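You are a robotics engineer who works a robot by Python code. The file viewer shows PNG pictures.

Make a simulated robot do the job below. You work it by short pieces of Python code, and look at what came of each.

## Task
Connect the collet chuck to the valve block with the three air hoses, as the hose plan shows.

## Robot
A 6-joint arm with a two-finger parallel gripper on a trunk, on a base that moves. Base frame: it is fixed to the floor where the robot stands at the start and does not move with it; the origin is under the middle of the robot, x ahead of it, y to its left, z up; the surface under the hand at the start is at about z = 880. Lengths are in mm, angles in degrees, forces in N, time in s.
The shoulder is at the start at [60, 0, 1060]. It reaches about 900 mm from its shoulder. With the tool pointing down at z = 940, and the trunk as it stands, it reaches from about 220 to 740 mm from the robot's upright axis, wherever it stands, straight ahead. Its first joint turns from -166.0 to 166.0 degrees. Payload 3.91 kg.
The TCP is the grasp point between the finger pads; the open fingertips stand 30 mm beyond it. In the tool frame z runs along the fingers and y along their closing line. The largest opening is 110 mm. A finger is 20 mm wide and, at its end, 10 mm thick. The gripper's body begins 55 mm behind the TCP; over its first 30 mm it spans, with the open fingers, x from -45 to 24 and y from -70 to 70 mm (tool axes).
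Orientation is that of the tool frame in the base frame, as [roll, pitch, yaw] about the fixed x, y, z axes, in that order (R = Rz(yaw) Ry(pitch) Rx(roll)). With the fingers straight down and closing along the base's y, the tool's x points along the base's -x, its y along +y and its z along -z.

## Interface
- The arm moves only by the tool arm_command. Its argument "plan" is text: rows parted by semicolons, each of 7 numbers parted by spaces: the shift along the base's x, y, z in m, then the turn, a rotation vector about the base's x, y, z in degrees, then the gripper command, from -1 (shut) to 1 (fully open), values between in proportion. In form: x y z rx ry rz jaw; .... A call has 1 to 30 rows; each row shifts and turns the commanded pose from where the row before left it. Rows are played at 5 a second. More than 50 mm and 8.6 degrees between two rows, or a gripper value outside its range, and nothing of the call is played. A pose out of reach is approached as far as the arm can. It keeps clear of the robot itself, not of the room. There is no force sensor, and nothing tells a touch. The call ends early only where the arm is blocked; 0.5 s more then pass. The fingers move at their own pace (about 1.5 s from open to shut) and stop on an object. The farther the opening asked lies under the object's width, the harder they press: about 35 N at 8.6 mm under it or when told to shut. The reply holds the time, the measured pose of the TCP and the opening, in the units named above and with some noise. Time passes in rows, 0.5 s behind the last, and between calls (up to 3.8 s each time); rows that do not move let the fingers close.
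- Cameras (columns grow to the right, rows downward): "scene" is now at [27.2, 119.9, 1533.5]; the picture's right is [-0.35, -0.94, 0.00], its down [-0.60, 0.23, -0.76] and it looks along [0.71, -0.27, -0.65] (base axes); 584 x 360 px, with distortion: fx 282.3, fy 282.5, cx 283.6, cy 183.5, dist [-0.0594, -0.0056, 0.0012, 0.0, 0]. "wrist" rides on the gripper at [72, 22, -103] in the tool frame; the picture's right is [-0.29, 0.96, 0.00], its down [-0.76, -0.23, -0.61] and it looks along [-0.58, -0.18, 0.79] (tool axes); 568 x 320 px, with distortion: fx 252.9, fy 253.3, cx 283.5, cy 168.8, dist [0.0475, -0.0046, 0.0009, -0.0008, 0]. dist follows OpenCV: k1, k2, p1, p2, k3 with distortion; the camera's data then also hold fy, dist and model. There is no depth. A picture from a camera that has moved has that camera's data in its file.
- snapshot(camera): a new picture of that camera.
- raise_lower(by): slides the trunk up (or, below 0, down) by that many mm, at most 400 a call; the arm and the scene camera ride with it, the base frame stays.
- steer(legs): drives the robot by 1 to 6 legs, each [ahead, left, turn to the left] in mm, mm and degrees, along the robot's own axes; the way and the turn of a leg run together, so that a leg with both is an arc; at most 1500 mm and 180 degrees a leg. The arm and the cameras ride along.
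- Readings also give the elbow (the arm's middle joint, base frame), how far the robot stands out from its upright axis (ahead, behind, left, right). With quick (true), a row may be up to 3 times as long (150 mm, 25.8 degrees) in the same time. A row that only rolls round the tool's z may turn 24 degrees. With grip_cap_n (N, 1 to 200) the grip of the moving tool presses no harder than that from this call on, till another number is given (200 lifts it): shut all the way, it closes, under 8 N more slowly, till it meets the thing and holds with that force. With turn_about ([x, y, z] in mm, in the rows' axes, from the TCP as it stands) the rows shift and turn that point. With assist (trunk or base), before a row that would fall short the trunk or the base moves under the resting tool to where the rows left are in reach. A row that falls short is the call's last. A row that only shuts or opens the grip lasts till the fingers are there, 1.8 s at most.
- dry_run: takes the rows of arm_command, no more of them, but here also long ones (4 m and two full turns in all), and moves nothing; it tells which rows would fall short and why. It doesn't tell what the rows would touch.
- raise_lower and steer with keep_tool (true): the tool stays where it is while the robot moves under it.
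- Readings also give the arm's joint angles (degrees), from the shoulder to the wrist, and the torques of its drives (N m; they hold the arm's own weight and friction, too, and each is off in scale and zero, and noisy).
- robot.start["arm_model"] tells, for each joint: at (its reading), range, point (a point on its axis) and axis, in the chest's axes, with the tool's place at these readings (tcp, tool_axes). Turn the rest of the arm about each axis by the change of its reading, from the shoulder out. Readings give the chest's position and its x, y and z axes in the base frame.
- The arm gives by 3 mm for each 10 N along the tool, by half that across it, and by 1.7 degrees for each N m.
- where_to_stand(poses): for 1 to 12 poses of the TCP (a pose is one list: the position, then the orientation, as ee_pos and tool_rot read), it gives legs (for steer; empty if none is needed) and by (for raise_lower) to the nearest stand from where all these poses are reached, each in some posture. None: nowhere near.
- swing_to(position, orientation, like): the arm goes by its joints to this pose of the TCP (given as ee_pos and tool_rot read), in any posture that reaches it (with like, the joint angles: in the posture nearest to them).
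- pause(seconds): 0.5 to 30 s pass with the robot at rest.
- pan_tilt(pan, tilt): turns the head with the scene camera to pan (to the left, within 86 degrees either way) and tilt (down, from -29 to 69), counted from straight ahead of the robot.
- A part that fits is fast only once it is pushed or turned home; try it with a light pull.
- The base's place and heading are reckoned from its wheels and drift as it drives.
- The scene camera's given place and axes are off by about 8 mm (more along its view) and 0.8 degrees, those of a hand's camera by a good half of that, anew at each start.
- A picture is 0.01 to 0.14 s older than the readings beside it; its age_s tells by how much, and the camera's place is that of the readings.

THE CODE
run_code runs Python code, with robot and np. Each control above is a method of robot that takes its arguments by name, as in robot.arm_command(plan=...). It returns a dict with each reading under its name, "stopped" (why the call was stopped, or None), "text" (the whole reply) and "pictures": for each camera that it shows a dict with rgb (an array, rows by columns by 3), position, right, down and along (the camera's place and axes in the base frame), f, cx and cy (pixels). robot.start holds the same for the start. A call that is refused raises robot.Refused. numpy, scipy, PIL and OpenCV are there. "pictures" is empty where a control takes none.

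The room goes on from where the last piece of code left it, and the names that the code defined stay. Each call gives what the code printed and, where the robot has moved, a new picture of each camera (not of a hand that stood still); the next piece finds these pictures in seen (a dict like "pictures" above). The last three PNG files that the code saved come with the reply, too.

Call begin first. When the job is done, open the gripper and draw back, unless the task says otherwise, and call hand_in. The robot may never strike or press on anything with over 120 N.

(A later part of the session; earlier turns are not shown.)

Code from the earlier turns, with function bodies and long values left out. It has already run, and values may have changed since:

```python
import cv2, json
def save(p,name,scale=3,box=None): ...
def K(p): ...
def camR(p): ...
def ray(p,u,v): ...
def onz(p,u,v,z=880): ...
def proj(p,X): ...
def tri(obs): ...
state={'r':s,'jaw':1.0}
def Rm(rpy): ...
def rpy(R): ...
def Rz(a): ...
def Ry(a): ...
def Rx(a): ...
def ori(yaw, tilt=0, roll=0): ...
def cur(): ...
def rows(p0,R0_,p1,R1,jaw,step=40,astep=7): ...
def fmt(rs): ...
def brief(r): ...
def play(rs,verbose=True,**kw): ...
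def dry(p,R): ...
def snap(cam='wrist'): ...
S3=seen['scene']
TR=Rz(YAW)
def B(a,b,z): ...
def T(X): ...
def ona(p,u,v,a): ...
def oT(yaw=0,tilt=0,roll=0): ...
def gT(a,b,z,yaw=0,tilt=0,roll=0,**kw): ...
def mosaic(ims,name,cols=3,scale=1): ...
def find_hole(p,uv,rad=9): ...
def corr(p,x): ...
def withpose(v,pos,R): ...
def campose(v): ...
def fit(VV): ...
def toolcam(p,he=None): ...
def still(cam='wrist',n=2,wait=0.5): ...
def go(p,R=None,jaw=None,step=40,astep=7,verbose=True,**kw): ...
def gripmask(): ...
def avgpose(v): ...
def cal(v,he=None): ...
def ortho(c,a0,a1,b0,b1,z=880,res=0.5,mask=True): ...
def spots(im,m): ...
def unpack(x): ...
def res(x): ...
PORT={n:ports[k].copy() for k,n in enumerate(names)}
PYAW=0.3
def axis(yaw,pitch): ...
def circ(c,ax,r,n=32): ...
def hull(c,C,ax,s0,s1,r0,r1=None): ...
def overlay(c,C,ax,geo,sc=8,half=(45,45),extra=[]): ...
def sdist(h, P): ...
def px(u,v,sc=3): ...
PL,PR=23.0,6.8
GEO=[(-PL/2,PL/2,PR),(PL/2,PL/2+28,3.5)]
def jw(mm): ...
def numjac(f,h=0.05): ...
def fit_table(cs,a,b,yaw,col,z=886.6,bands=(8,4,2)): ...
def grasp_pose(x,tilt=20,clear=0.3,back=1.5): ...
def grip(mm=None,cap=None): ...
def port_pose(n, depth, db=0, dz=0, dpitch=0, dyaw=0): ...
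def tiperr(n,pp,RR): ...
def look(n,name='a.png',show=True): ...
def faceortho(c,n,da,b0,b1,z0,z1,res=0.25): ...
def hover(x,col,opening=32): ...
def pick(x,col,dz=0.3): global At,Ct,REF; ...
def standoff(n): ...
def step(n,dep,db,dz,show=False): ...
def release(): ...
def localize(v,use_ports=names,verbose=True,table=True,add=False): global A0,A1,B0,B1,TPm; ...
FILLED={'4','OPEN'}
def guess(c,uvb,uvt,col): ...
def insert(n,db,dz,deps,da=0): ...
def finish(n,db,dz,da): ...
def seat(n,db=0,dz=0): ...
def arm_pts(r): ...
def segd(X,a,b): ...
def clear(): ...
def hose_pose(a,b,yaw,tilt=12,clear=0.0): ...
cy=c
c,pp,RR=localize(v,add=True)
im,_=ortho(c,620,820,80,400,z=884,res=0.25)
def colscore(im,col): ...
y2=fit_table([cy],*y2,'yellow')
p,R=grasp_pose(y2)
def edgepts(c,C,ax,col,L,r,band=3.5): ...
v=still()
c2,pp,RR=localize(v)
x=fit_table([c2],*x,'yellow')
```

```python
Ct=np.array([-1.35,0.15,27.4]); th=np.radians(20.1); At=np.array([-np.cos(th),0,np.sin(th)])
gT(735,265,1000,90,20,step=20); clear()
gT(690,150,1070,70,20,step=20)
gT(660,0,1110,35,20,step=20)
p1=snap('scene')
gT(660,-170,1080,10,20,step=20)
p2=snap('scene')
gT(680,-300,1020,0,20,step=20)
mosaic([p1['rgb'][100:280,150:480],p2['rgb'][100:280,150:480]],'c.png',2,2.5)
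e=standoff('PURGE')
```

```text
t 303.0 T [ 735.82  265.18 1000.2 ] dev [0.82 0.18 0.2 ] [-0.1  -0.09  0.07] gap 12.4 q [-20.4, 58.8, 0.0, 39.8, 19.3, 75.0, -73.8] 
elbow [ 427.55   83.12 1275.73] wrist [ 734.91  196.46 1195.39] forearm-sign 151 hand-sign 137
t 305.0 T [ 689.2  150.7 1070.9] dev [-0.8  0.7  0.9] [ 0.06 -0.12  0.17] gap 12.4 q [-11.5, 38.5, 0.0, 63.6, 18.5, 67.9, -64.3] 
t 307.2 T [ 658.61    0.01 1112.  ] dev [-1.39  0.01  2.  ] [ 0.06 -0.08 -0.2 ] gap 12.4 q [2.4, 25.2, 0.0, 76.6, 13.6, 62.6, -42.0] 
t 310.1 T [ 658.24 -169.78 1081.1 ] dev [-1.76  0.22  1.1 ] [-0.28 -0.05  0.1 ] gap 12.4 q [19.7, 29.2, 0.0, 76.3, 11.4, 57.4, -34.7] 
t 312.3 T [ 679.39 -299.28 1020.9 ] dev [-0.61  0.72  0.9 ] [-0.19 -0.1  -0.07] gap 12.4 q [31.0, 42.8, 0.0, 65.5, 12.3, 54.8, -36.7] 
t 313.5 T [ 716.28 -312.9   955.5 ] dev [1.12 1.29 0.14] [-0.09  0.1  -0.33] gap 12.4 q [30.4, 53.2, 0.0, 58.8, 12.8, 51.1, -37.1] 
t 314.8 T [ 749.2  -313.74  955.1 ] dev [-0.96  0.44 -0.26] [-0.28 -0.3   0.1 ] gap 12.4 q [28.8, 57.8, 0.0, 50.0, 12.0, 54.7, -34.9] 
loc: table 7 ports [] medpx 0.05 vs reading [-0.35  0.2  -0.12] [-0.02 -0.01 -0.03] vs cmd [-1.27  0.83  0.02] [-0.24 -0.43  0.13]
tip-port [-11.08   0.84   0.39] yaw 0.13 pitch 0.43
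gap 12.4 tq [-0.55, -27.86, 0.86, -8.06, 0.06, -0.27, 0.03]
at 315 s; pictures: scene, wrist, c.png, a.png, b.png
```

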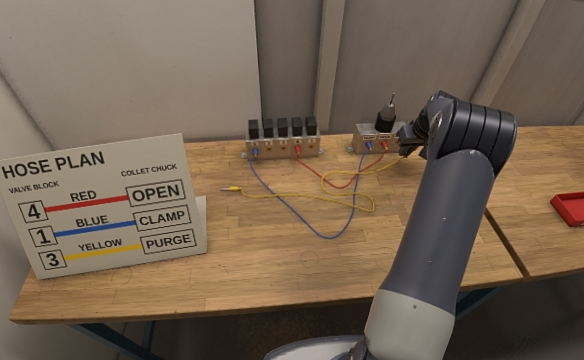

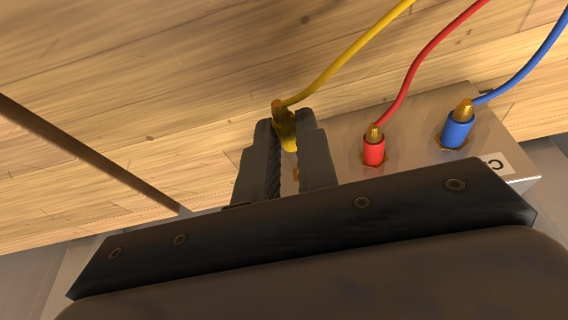

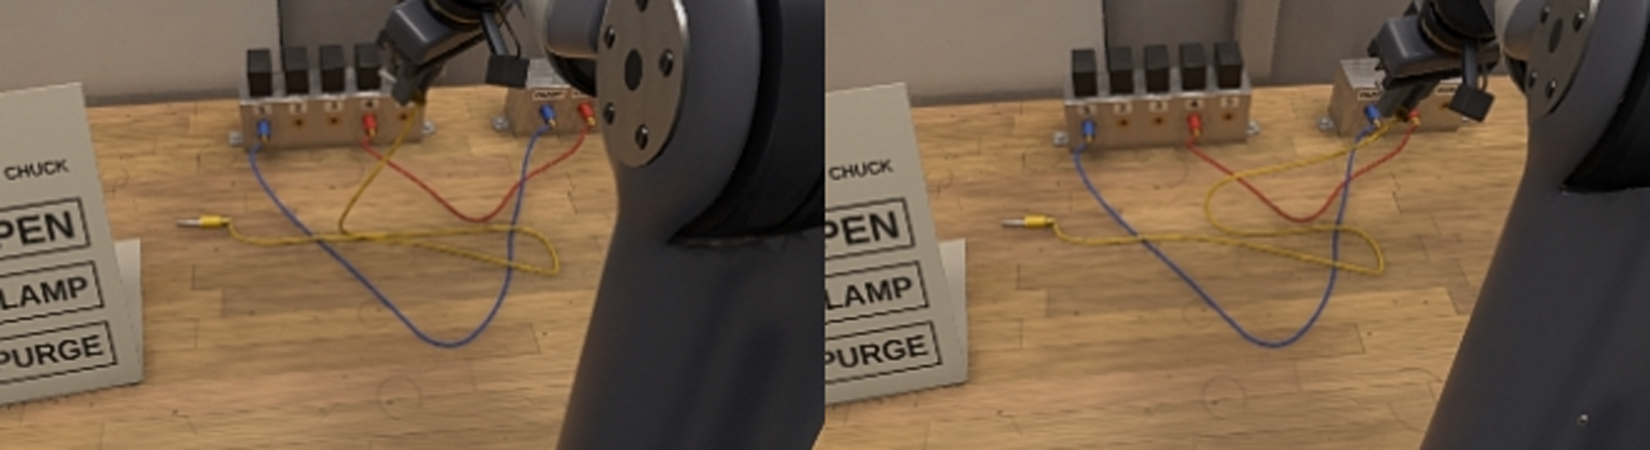

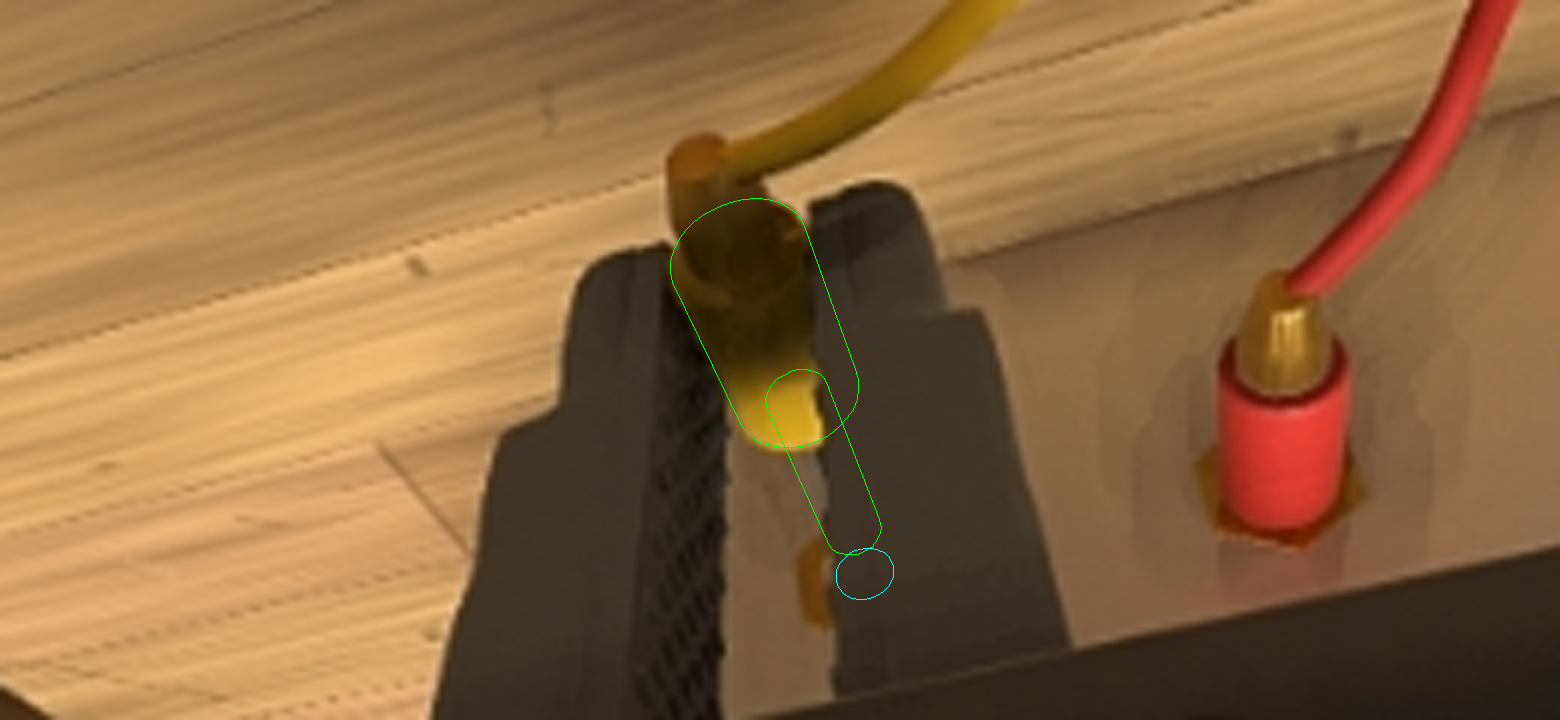

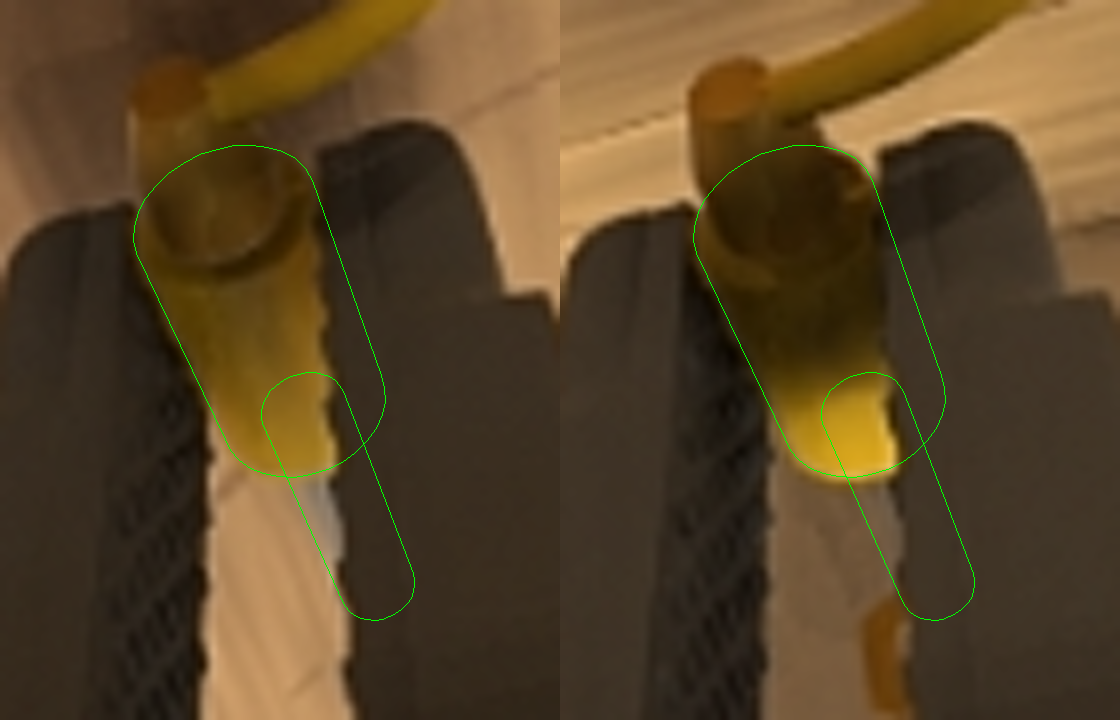

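```python
Ct[2]-=0.3
db,dz,da=seat('PURGE',-0.6,-0.5)
```

```text
cmd -5 tq6 -0.27 tq4 -8.03 gap 12.4 tip-port [-6.17  0.44 -0.2 ] yaw 0.14 pitch 0.49
cmd -2 tq6 -0.21 tq4 -8.03 gap 12.4 tip-port [-3.39 -0.38  0.72] yaw 0.17 pitch 0.41
db,dz,da -0.6266336825991086 -1.058596256750252 1.3
cmd 4.3 tq6 -0.33 tq4 -7.87 gap 12.4 tip-port [2.32 0.12 0.24] yaw 0.19 pitch 0.36
cmd 8.3 tq6 -0.28 tq4 -8.1 gap 12.4 tip-port [ 6.65 -0.04 -0.05] yaw 0.17 pitch 0.36
cmd 15.3 tq6 -0.92 tq4 -9.13 gap 12.4 tip-port [12.42 -0.09  0.1 ] yaw 0.19 pitch 0.07
cmd 23.3 tq6 -1.96 tq4 -10.92 gap 12.4 tip-port [17.46  0.11  0.31] yaw 0.11 pitch -0.29
cmd 30.3 tq6 -2.18 tq4 -11.74 gap 12.4 tip-port [24.06 -0.07 -0.01] yaw 0.14 pitch -0.34
cmd 34.3 tq6 -2.11 tq4 -10.55 gap 12.4 tip-port [28.44  0.18  0.18] yaw 0.18 pitch -0.23
cmd 37.3 tq6 -3.49 tq4 -14.05 gap 12.4 tip-port [28.35  0.15  0.32] yaw 0.13 pitch -0.51
cmd 30.3 tq6 -0.87 tq4 -9.46 gap 12.4 tip-port [28.54  0.06  0.16] yaw 0.19 pitch 0.11
cmd 26.8 tq6 1.16 tq4 -6.21 gap 12.4 tip-port [28.75  0.04 -0.3 ] yaw 0.13 pitch 0.63
cmd 37.3 tq6 -3.85 tq4 -14.3 gap 12.4 tip-port [28.7   0.04 -0.21] yaw 0.27 pitch -0.74
cmd 30.3 tq6 -0.31 tq4 -8.78 gap 12.4 tip-port [28.43  0.25  0.31] yaw 0.18 pitch 0.16
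at 334 s; pictures: scene, wrist, b.png, a.png
```

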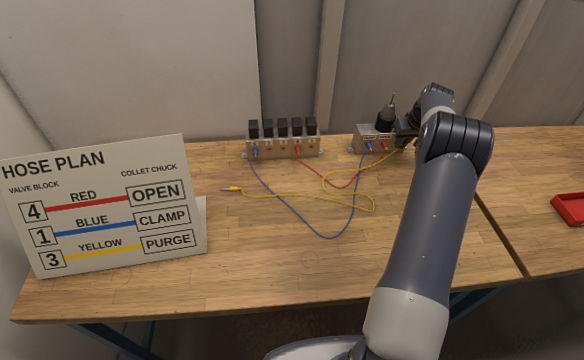

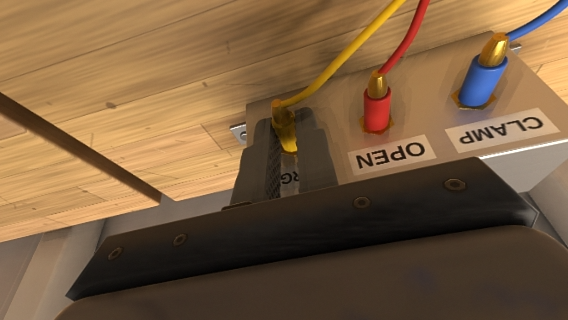

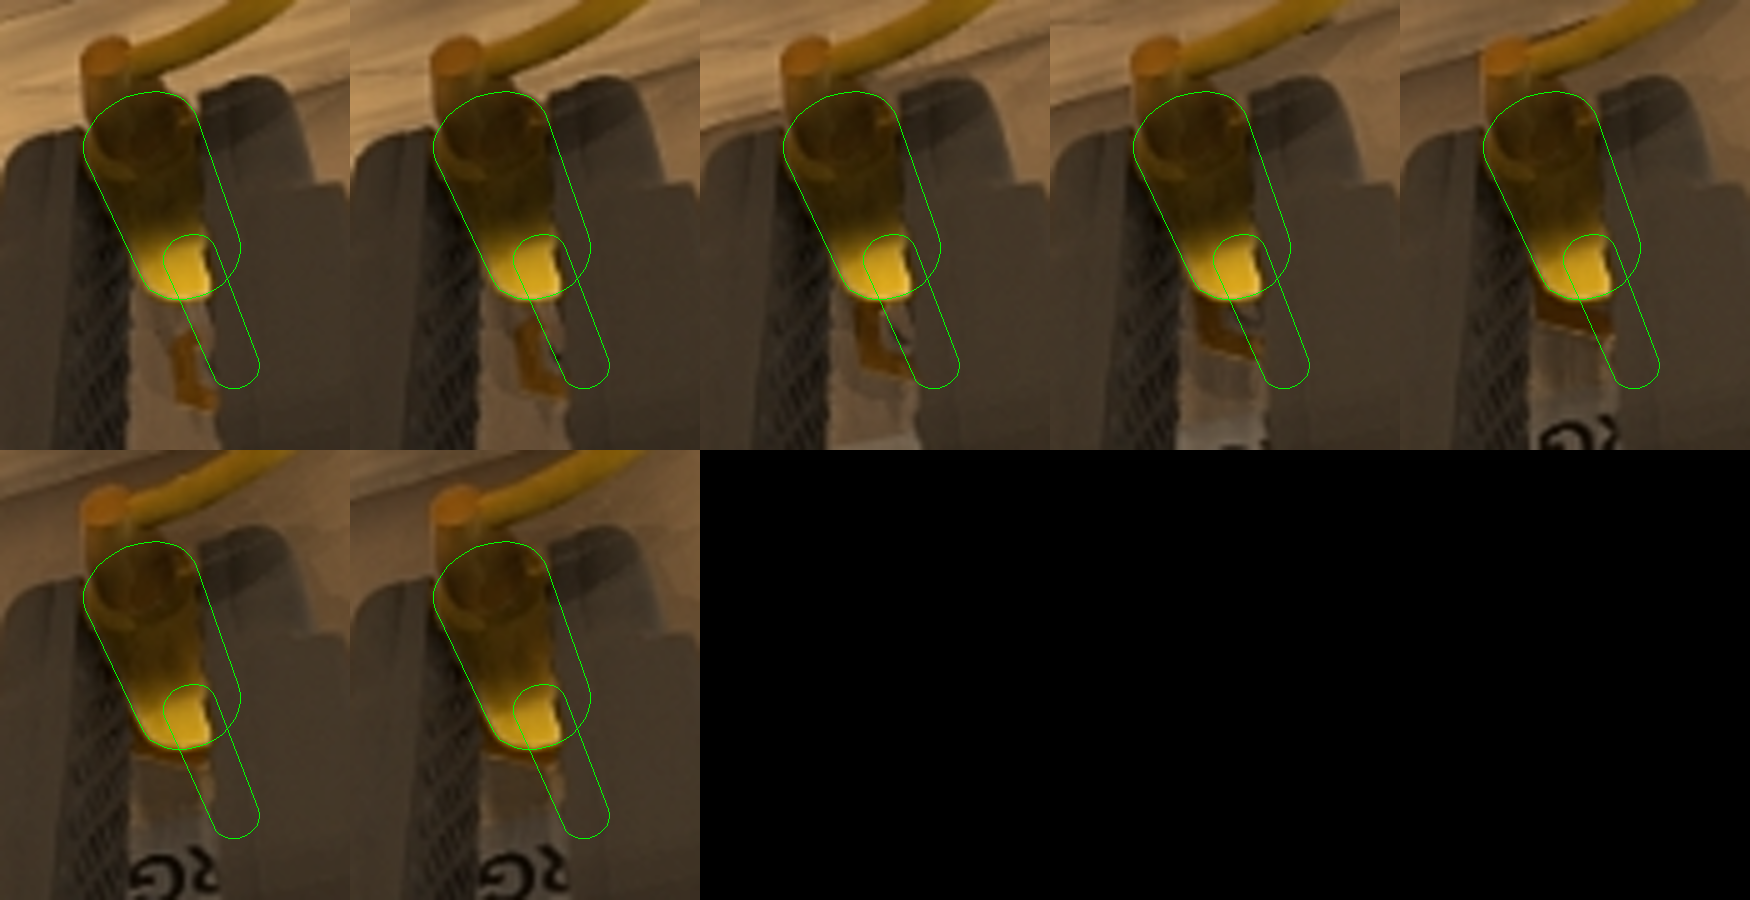

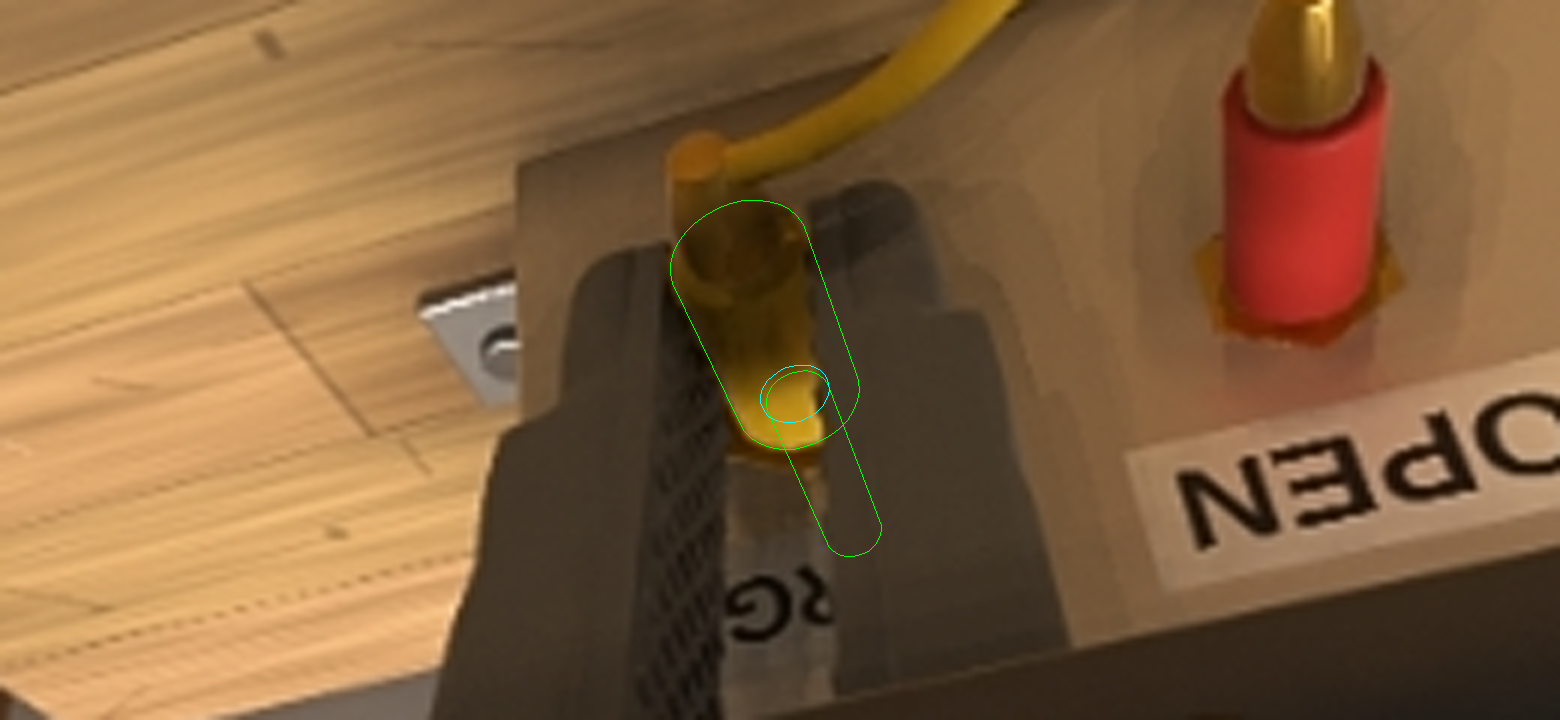

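```python
release(); FILLED.add('PURGE')
gT(680,-200,1060,10,15)
gT(680,100,1040,70,15)
gT(686,195,1000,88,15,step=25); clear()
v=still(); c,pp,RR=localize(v,add=True)
x=fit_table([c],686.2,226.8,90,'yellow',bands=(5,3,2))
x,o=hover(x,'yellow'); clear()
```

```text
gap 31.6 dev [-0.84 -0.2   0.28] 
t 338.4 T [ 678.43 -198.21 1060.3 ] dev [-1.57  1.79  0.3 ] [-0.42 -0.38 -0.13] gap 31.6 q [21.3, 36.3, 0.0, 68.1, 8.6, 62.4, -34.5] 
t 341.3 T [ 678.32   99.85 1039.5 ] dev [-1.68 -0.15 -0.5 ] [ 0.06 -0.12  0.17] gap 31.6 q [-8.0, 38.2, 0.0, 68.6, 14.5, 66.4, -67.2] 
t 342.9 T [ 684.21  195.91 1000.1 ] dev [-1.79  0.91  0.1 ] [ 0.2  -0.01  0.1 ] gap 31.6 q [-17.0, 47.0, 0.0, 60.8, 15.6, 67.9, -76.6] 
elbow [ 384.84   50.94 1329.83] wrist [ 682.09  140.89 1198.23] forearm-sign 180 hand-sign 151
loc: table 29 ports [] medpx 0.10 vs reading [-0.35 -0.18  0.68] [ 0.01  0.03 -0.04] vs cmd [-1.63  0.24  1.26] [ 0.36 -0.04  0.01]
added 6
plug [685.8  226.22  88.71] res 0.5587067463857238 65
t 344.0 T [684.71 215.73 966.7 ] dev [-0.85  0.26 -0.31] [-0.1   0.   -0.11] gap 31.6 q [-17.4, 49.8, 0.0, 62.8, 21.4, 62.3, -80.5] 
t 344.9 T [684.33 215.35 927.3 ] dev [-1.23 -0.12  0.29] [ 0.    0.   -0.11] gap 31.6 q [-17.5, 53.1, 0.0, 64.3, 22.5, 57.9, -82.6] 
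loc: table 30 ports [] medpx 0.20 vs reading [-0.22  0.41  0.93] [-0.15  0.04 -0.01] vs cmd [-1.37  0.38  1.04] [-0.13 -0.04 -0.2 ]
plug [685.35 225.76  85.75] res 0.3258293046801555 80
elbow [ 410.35   61.15 1302.12] wrist [ 681.41  145.73 1120.04] forearm-sign 167 hand-sign 160
at 345 s; pictures: scene, wrist, a.png
```

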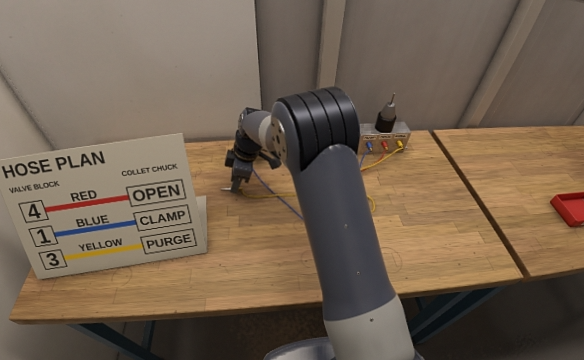

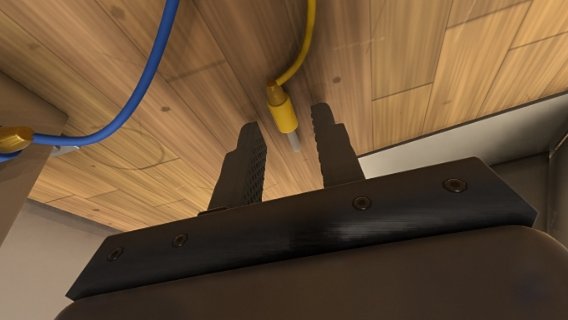

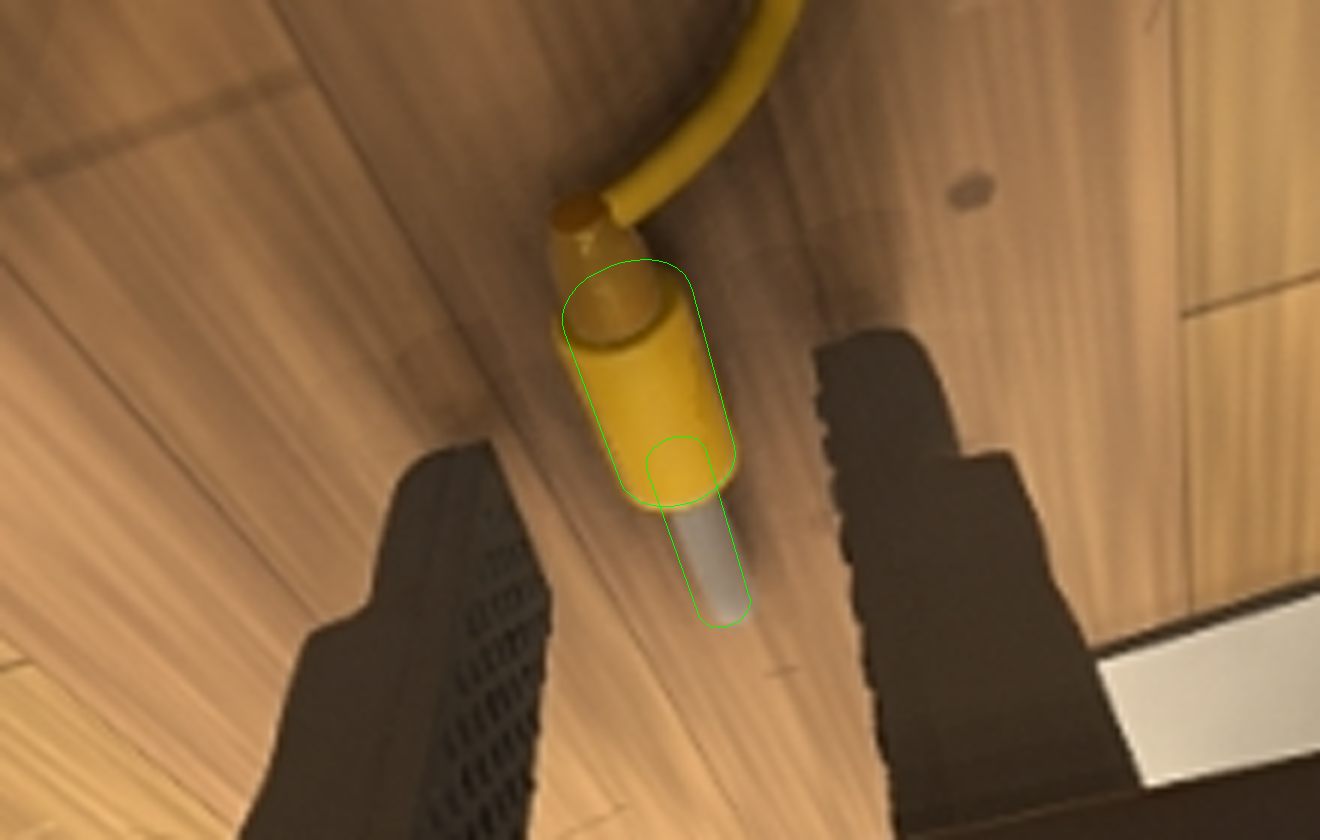

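```python
state['cp']=state['cp']+TR@[-1.3,0.3,0.9]
pick(np.array([685.6,226.5,88.5]),'yellow',dz=0.2)
gT(670,190,1000,80,20,step=20)
gT(650,100,1010,20,20,step=20)
e=standoff('3')
```

```text
t 346.4 T [684.5 215.2 911.7] dev [-0.82 -0.55 -0.51] [-0.   -0.09  0.07] gap 31.6 q [-17.4, 54.5, 0.0, 64.7, 22.9, 56.2, -83.5] 
loc: table 27 ports [] medpx 0.16 vs reading [-0.49 -0.19  0.61] [ 0.01 -0.03 -0.06] vs cmd [-0.83 -0.55  0.3 ] [ 0.04 -0.11  0.04]
plug [685.58 225.92  88.48] res 0.32456190085486014 75
gap 17.8 dev [-0.03 -0.87  0.39] 
gap 12.1 dev [-0.21 -0.95  0.49] 
loc: table 25 ports [] medpx 0.12 vs reading [-0.49 -0.1  -0.1 ] [ 0.01 -0.03 -0.14] vs cmd [-0.08 -1.07  0.3 ] [ 0.43 -0.03  0.02]
in tool [-1.49 -0.03 28.2 ] [-0.94 -0.    0.35]
t 350.1 T [686.35 215.45 932.8 ] dev [ 1.03 -0.3   0.59] [ 0.4  -0.01  0.2 ] gap 12.1 q [-17.3, 52.8, 0.0, 64.1, 22.8, 58.4, -82.7] 
t 351.7 T [669.81 189.39 999.8 ] dev [-0.19 -0.61 -0.2 ] [ 0.16 -0.22 -0.07] gap 12.1 q [-15.6, 42.7, 0.0, 69.5, 21.0, 60.2, -73.7] 
t 354.0 T [ 649.16   99.81 1009.3 ] dev [-0.84 -0.19 -0.7 ] [-0.11 -0.25 -0.07] gap 12.1 q [-12.7, 30.8, 0.0, 87.2, 3.7, 41.9, -9.8] 
t 355.5 T [712.42  67.72 955.3 ] dev [ 0.08  0.3  -0.74] [-0.28 -0.27  0.29] gap 12.1 q [-10.3, 42.9, 0.0, 78.3, -5.9, 38.6, 13.7] 
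t 356.8 T [747.99  67.03 955.6 ] dev [ 0.66 -0.38 -0.44] [-0.28 -0.27  0.39] gap 12.1 q [-9.7, 47.3, 0.0, 70.1, -5.1, 42.2, 12.1] 
loc: table 18 ports ['2', '5'] medpx 0.07 vs reading [ 0.1  -0.21  0.14] [-0.06 -0.02 -0.12] vs cmd [-0.38 -0.24 -0.67] [-0.37 -0.37  0.18]
tip-port [-10.22  -0.25  -0.34] yaw 0.18 pitch 0.37
gap 12.1 tq [-0.59, -24.18, 0.98, -7.37, -0.16, -0.31, 0.01]
at 357 s; pictures: scene, wrist, a.png, b.png
```

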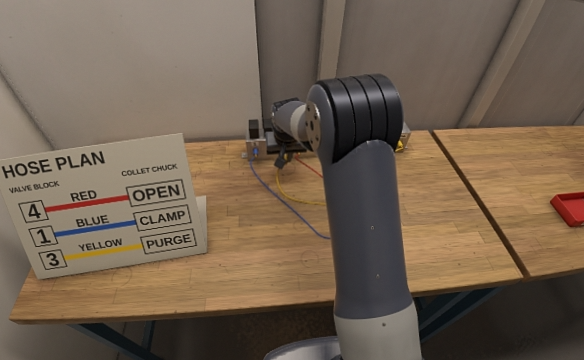

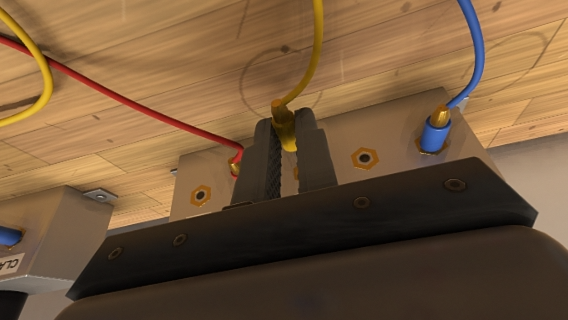

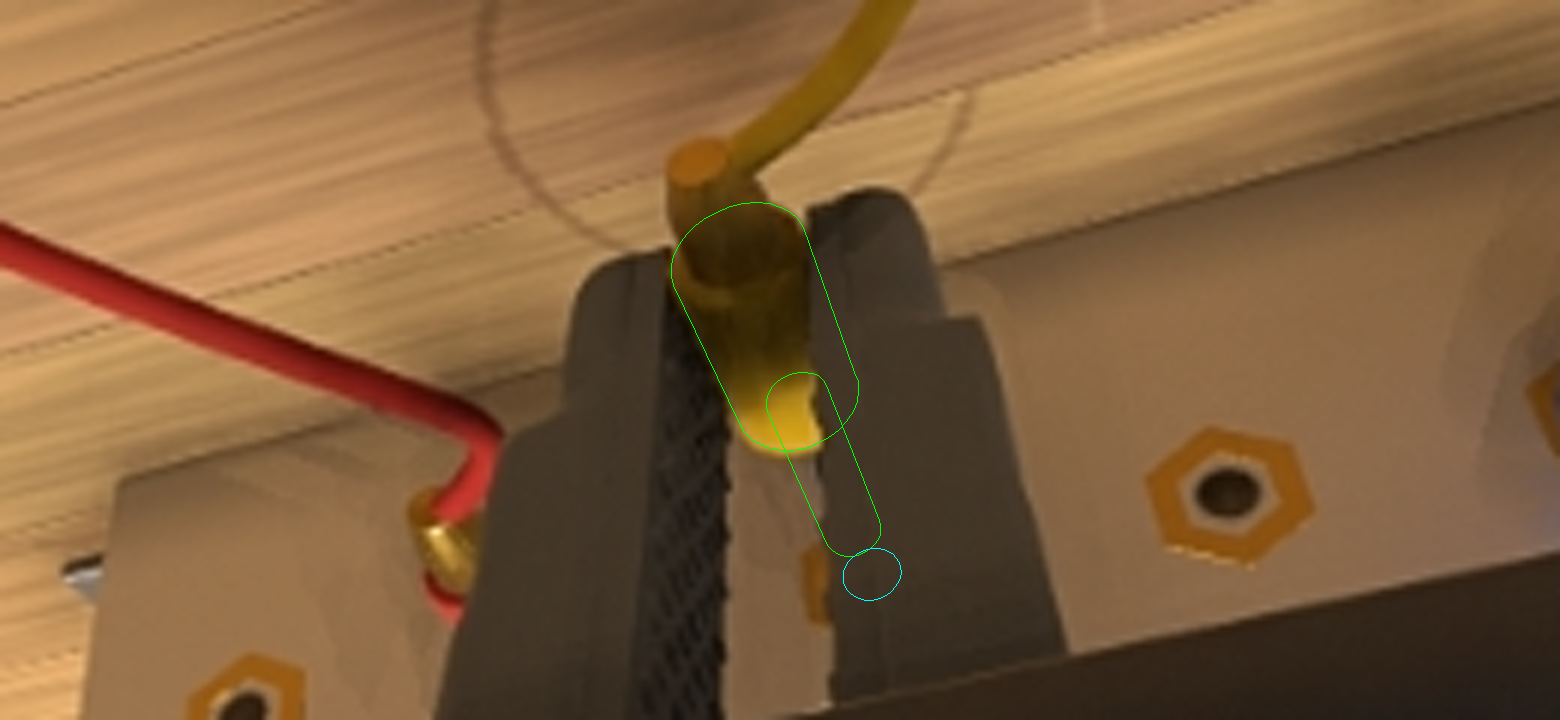

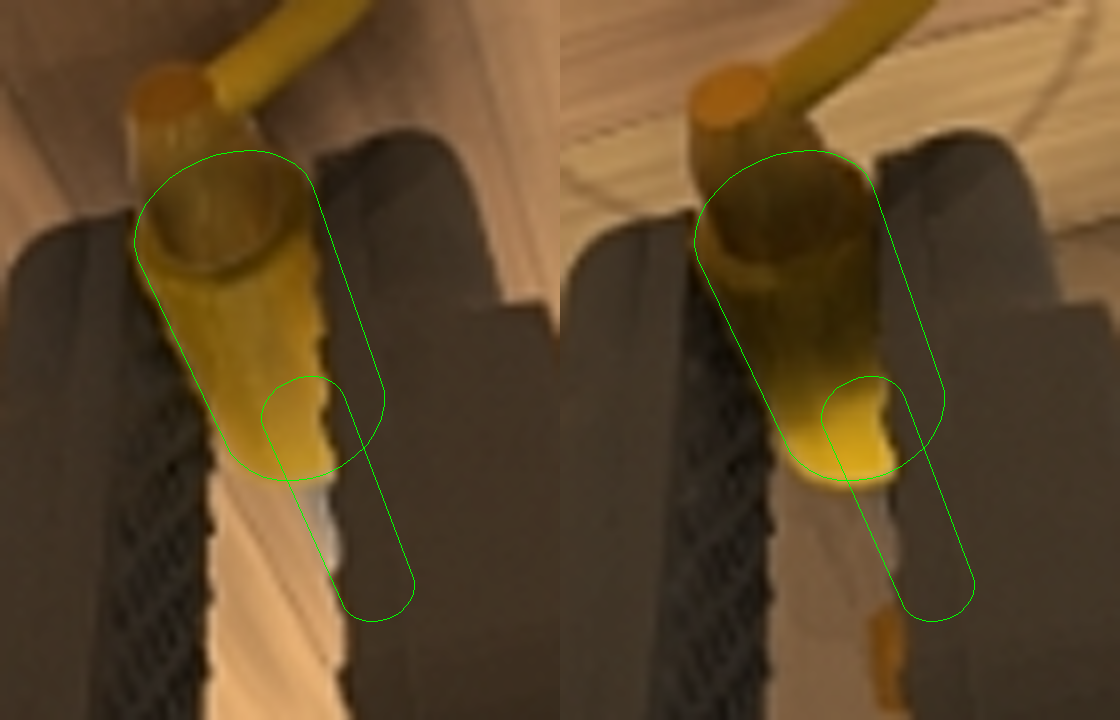

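```python
Ct[2]-=0.3
db,dz,da=seat('3',0.2,0.0)
```

```text
cmd -5 tq6 -0.27 tq4 -7.22 gap 12.1 tip-port [-5.49 -0.32  0.1 ] yaw 0.17 pitch 0.34
cmd -2 tq6 -0.23 tq4 -7.85 gap 12.1 tip-port [-2.19 -0.24  0.04] yaw 0.27 pitch 0.33
db,dz,da 0.4793872086656626 -0.36951303671218055 0.3
cmd 3.3 tq6 -0.21 tq4 -7.51 gap 12.1 tip-port [ 2.96 -0.02 -0.58] yaw -0.22 pitch 0.34
cmd 7.3 tq6 -0.32 tq4 -7.42 gap 12.1 tip-port [ 6.73  0.07 -0.74] yaw -0.23 pitch 0.35
cmd 14.3 tq6 -0.79 tq4 -8.65 gap 12.1 tip-port [12.03 -0.04 -0.66] yaw -0.09 pitch 0.16
cmd 22.3 tq6 -2.05 tq4 -11.51 gap 12.1 tip-port [17.7  -0.02 -0.66] yaw -0.14 pitch -0.28
cmd 29.3 tq6 -2.25 tq4 -11.17 gap 12.1 tip-port [24.3  -0.06 -0.71] yaw -0.19 pitch -0.32
cmd 33.3 tq6 -2.15 tq4 -11.44 gap 12.1 tip-port [28.35 -0.1  -0.72] yaw -0.16 pitch -0.33
cmd 36.3 tq6 -3.53 tq4 -14.09 gap 12.1 tip-port [28.72 -0.09 -0.89] yaw -0.18 pitch -0.71
cmd 29.3 tq6 -0.35 tq4 -7.71 gap 12.1 tip-port [28.73 -0.04 -0.4 ] yaw -0.14 pitch 0.25
cmd 25.8 tq6 1.38 tq4 -4.15 gap 12.1 tip-port [28.66 -0.05 -0.25] yaw -0.05 pitch 0.80
cmd 36.3 tq6 -3.03 tq4 -12.36 gap 12.1 tip-port [28.83 -0.09 -0.77] yaw -0.06 pitch -0.49
cmd 29.3 tq6 -0.32 tq4 -7.73 gap 12.1 tip-port [28.68 -0.04 -0.4 ] yaw 0.00 pitch 0.24
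at 375 s; pictures: scene, wrist, b.png, a.png
```

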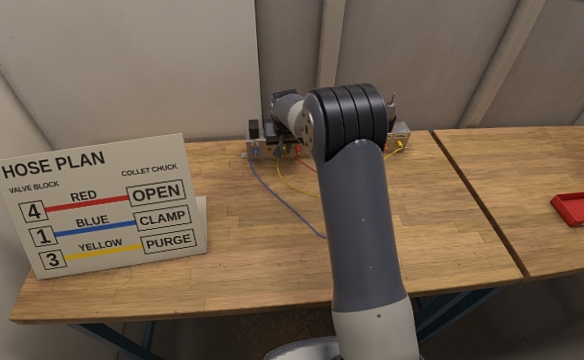

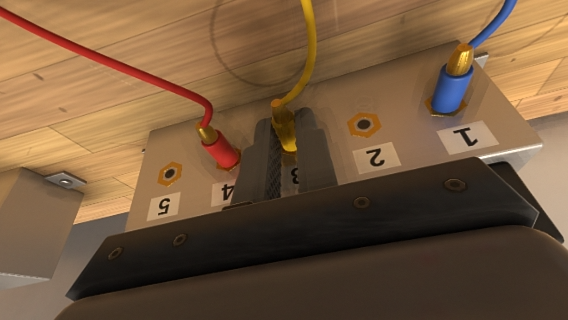

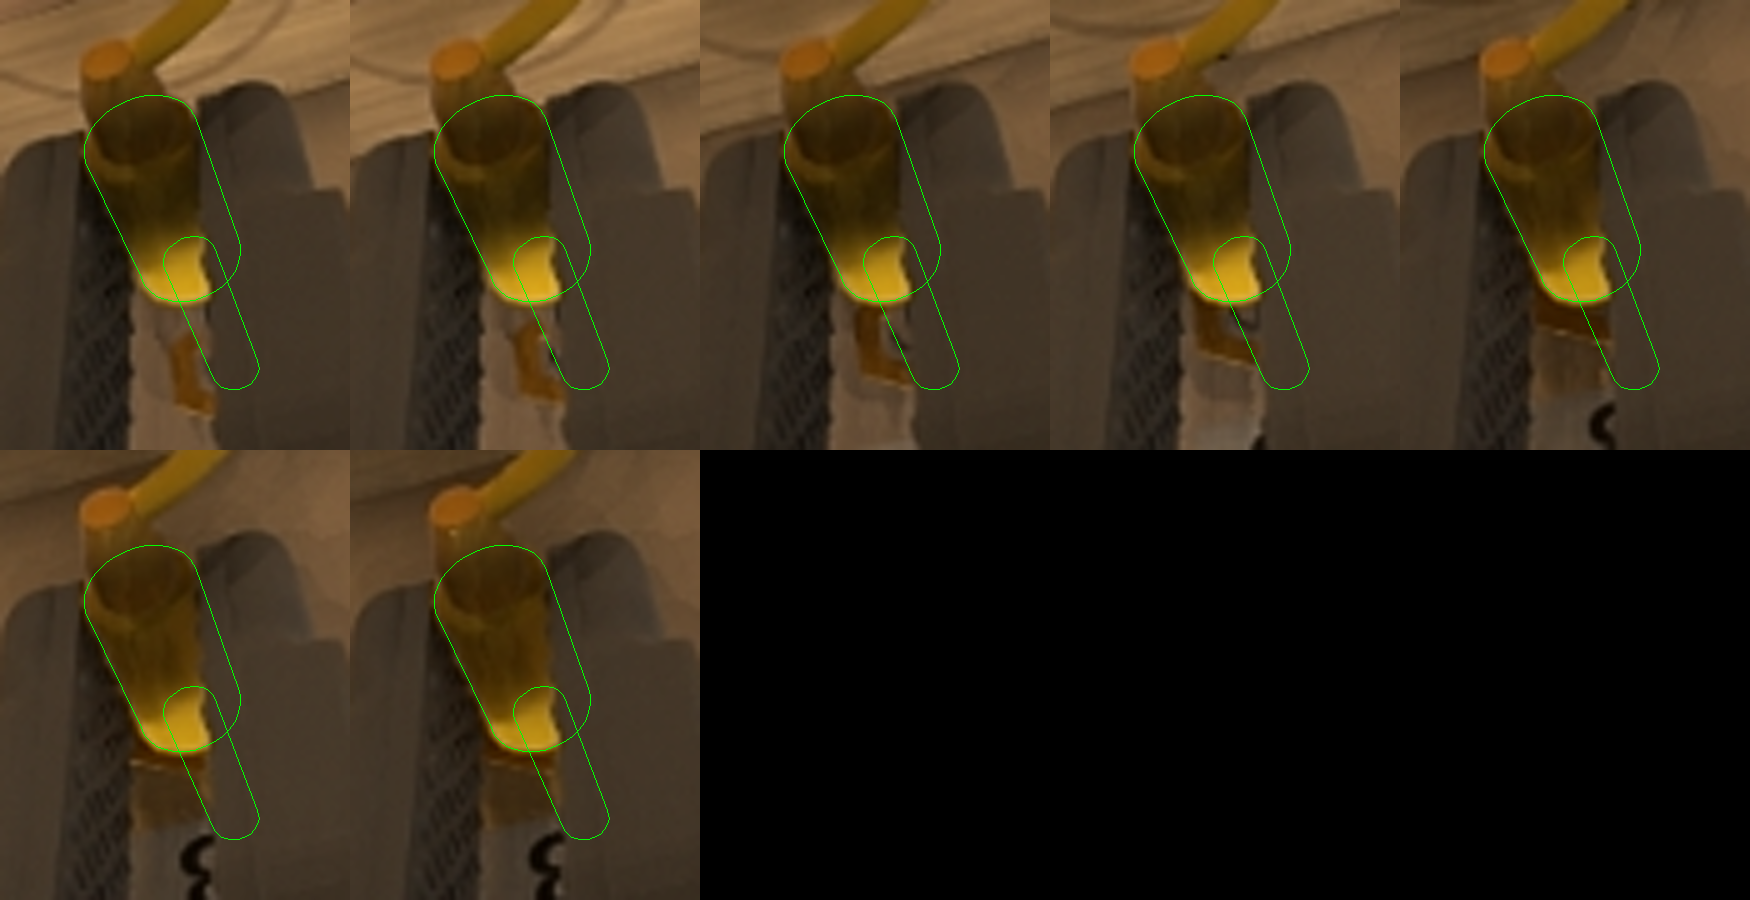

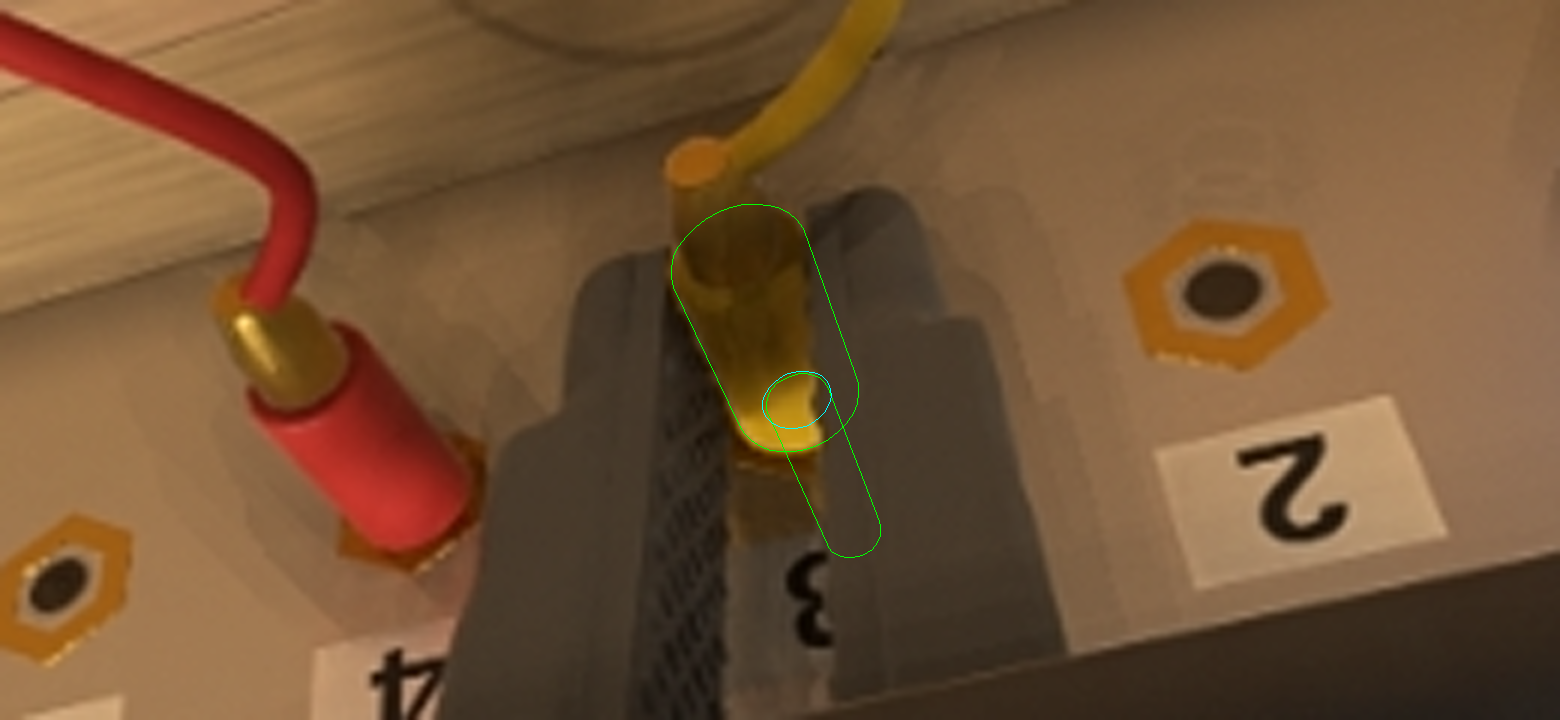

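```python
grip(25)
go(state['cp']-state['cR'][:,2]*25,step=8,verbose=False)
go(state['cp']+TR@[-30,0,50],step=20,verbose=False)
FILLED.add('3')
gT(765,85,1060,0,5,jaw=1.0,step=25)
va=still(); ca,_,_=localize(va)
gT(720,-100,1080,0,10)
gT(745,-255,1050,0,10,step=25)
vb=still(); cb,_,_=localize(vb)
ax=TR@axis(PYAW,0)
ims=[]
for cc,ns in ((ca,['1','3','4']),(cb,['CLAMP','OPEN','PURGE'])):
    for n in ns: ims.append(overlay(cc,B(*PORT[n])-ax*(PL/2-1),ax,GEO[:1],8,(32,32)))
mosaic(ims,'a.png',3)
mosaic([cv2.rotate(u['rgb'],cv2.ROTATE_180) for u in (ca,cb)],'b.png',2,1.6)
```

```text
gap 25.2 dev [ 0.04 -0.37 -1.09] 
t 378.9 T [ 765.22   84.9  1059.3 ] dev [ 0.22 -0.1  -0.7 ] [-0.2  -0.3   0.08] gap 97.8 q [-10.2, 52.3, 0.0, 39.7, -1.1, 82.9, 10.1] 
loc: table 21 ports ['2', '5'] medpx 0.07 vs reading [-0.61 -0.46  0.  ] [-0.    0.01 -0.04] vs cmd [-0.96 -0.5  -0.71] [-0.25 -0.3  -0.02]
t 381.5 T [ 719.73  -98.44 1079.8 ] dev [-0.27  1.56 -0.2 ] [-0.1  -0.    0.08] gap 110.1 q [8.3, 39.9, 0.0, 58.0, 1.5, 72.1, -8.8] 
t 383.5 T [ 743.56 -255.64 1049.3 ] dev [-1.44 -0.64 -0.7 ] [0.  0.  0.1] gap 110.1 q [22.7, 52.8, 0.0, 41.0, 4.0, 76.9, -23.5] 
loc: table 9 ports [] medpx 0.07 vs reading [ 0.16  0.57 -0.32] [ 0.   -0.02  0.04] vs cmd [-1.24 -0.65 -1.42] [-0.05 -0.06  0.08]
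at 384 s; pictures: scene, wrist, a.png, b.png
```

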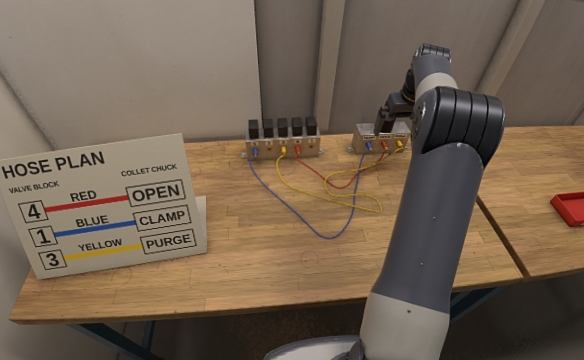

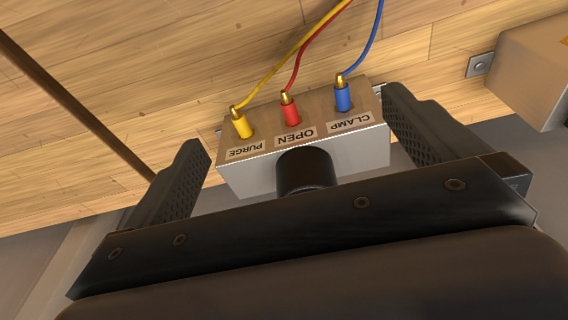

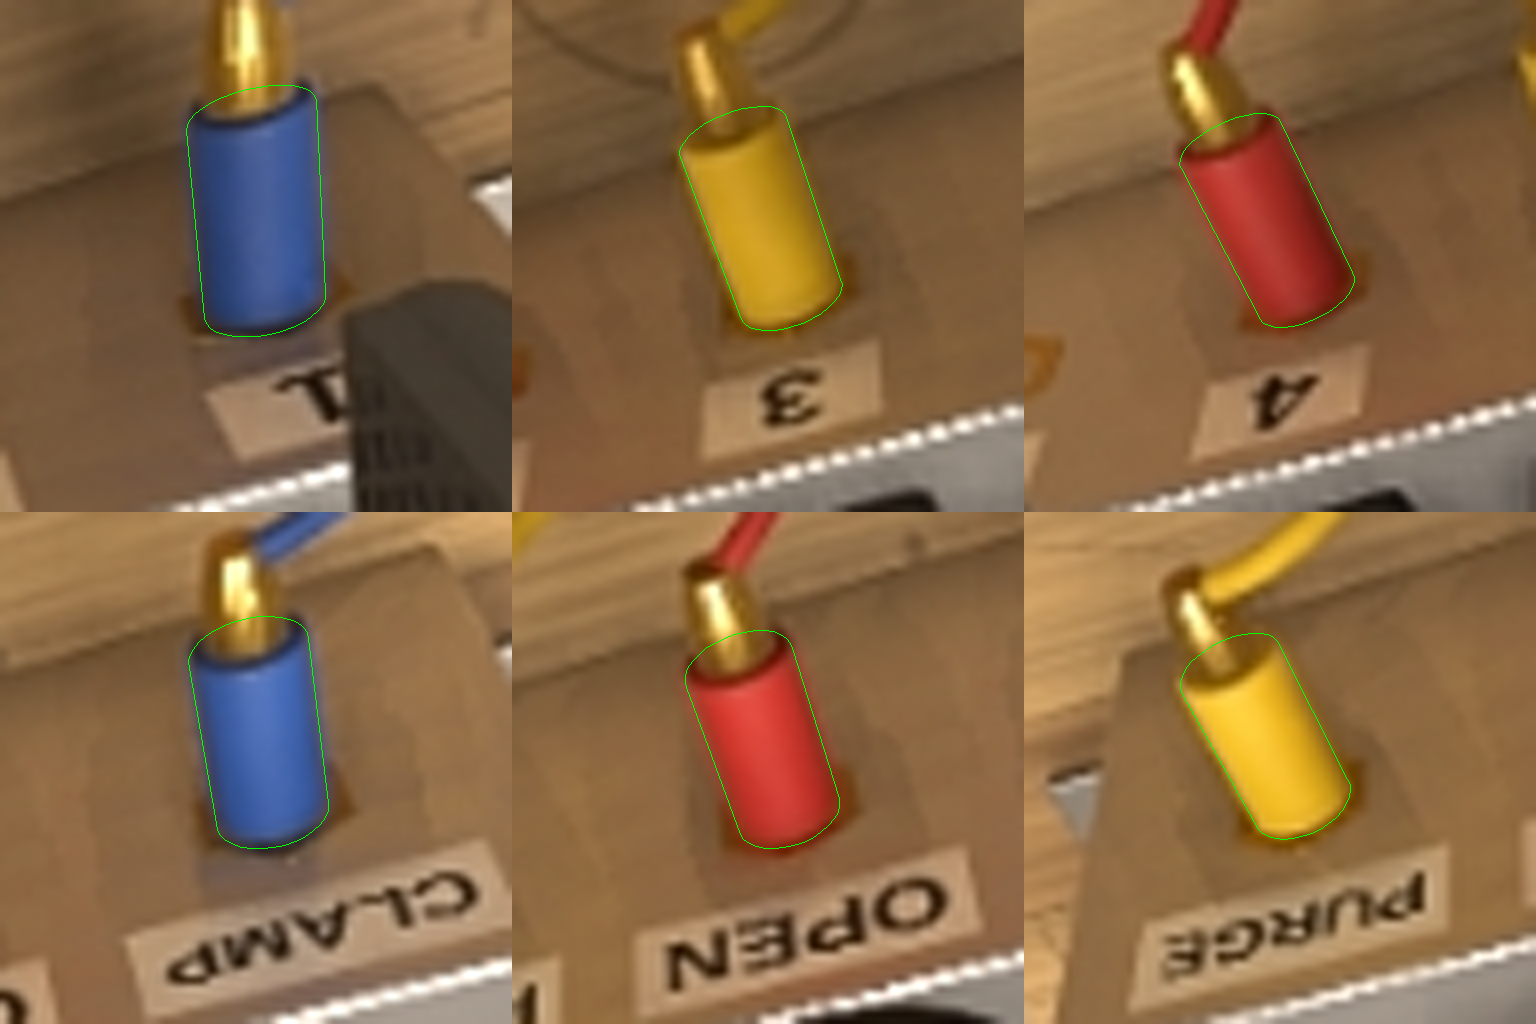

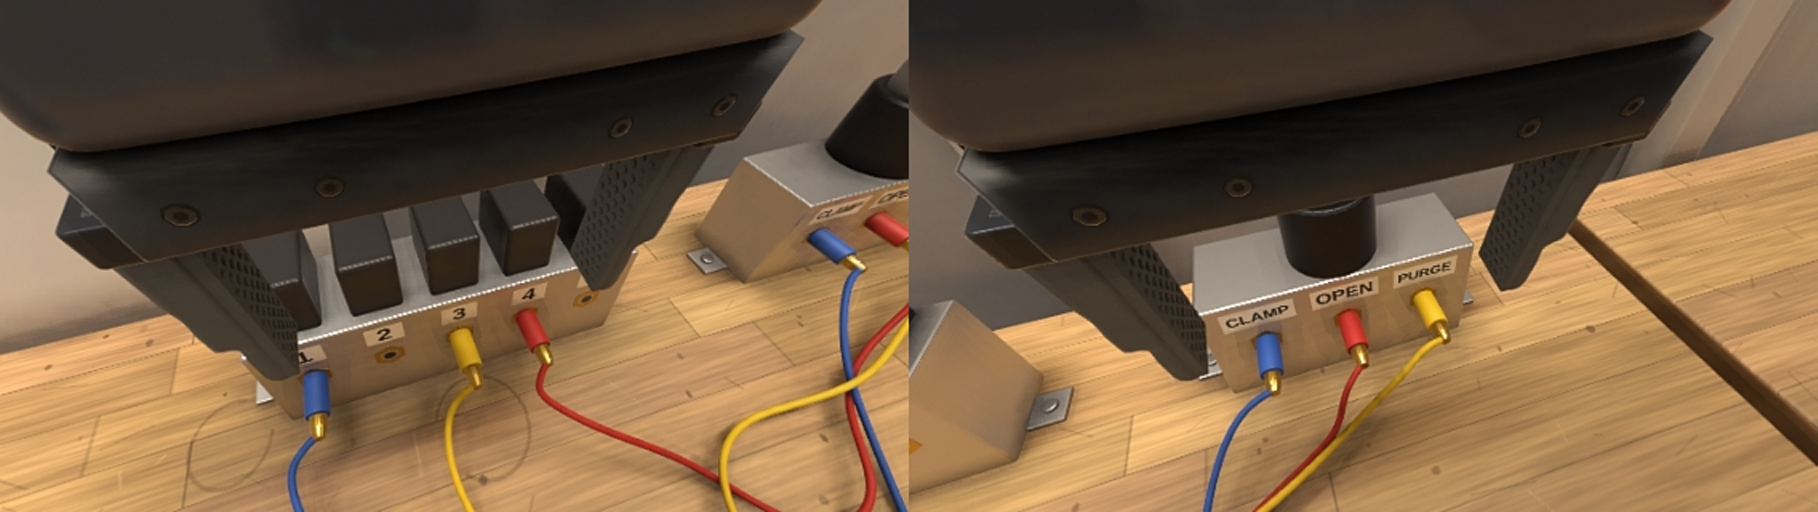

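```python
gT(620,-280,1130,0,10,jaw=1.0)
gT(450,-340,1200,-30,10)
ps=still('scene',3,wait=3)
mosaic([S3,ps],'a.png',1,2.2)
```

```text
t 385.2 T [ 619.12 -282.22 1128.9 ] dev [-0.88 -2.22 -1.1 ] [-0.1  -0.4  -0.02] gap 110.1 q [31.0, 32.6, 0.0, 61.1, 5.4, 77.2, -31.9] 
t 387.0 T [ 448.57 -340.76 1200.8 ] dev [-1.43 -0.76  0.8 ] [-0.15 -0.26 -0.1 ] gap 110.1 q [48.4, 15.2, 0.0, 72.6, 3.2, 82.6, -18.5]
at 390 s; pictures: scene, wrist, a.png
```

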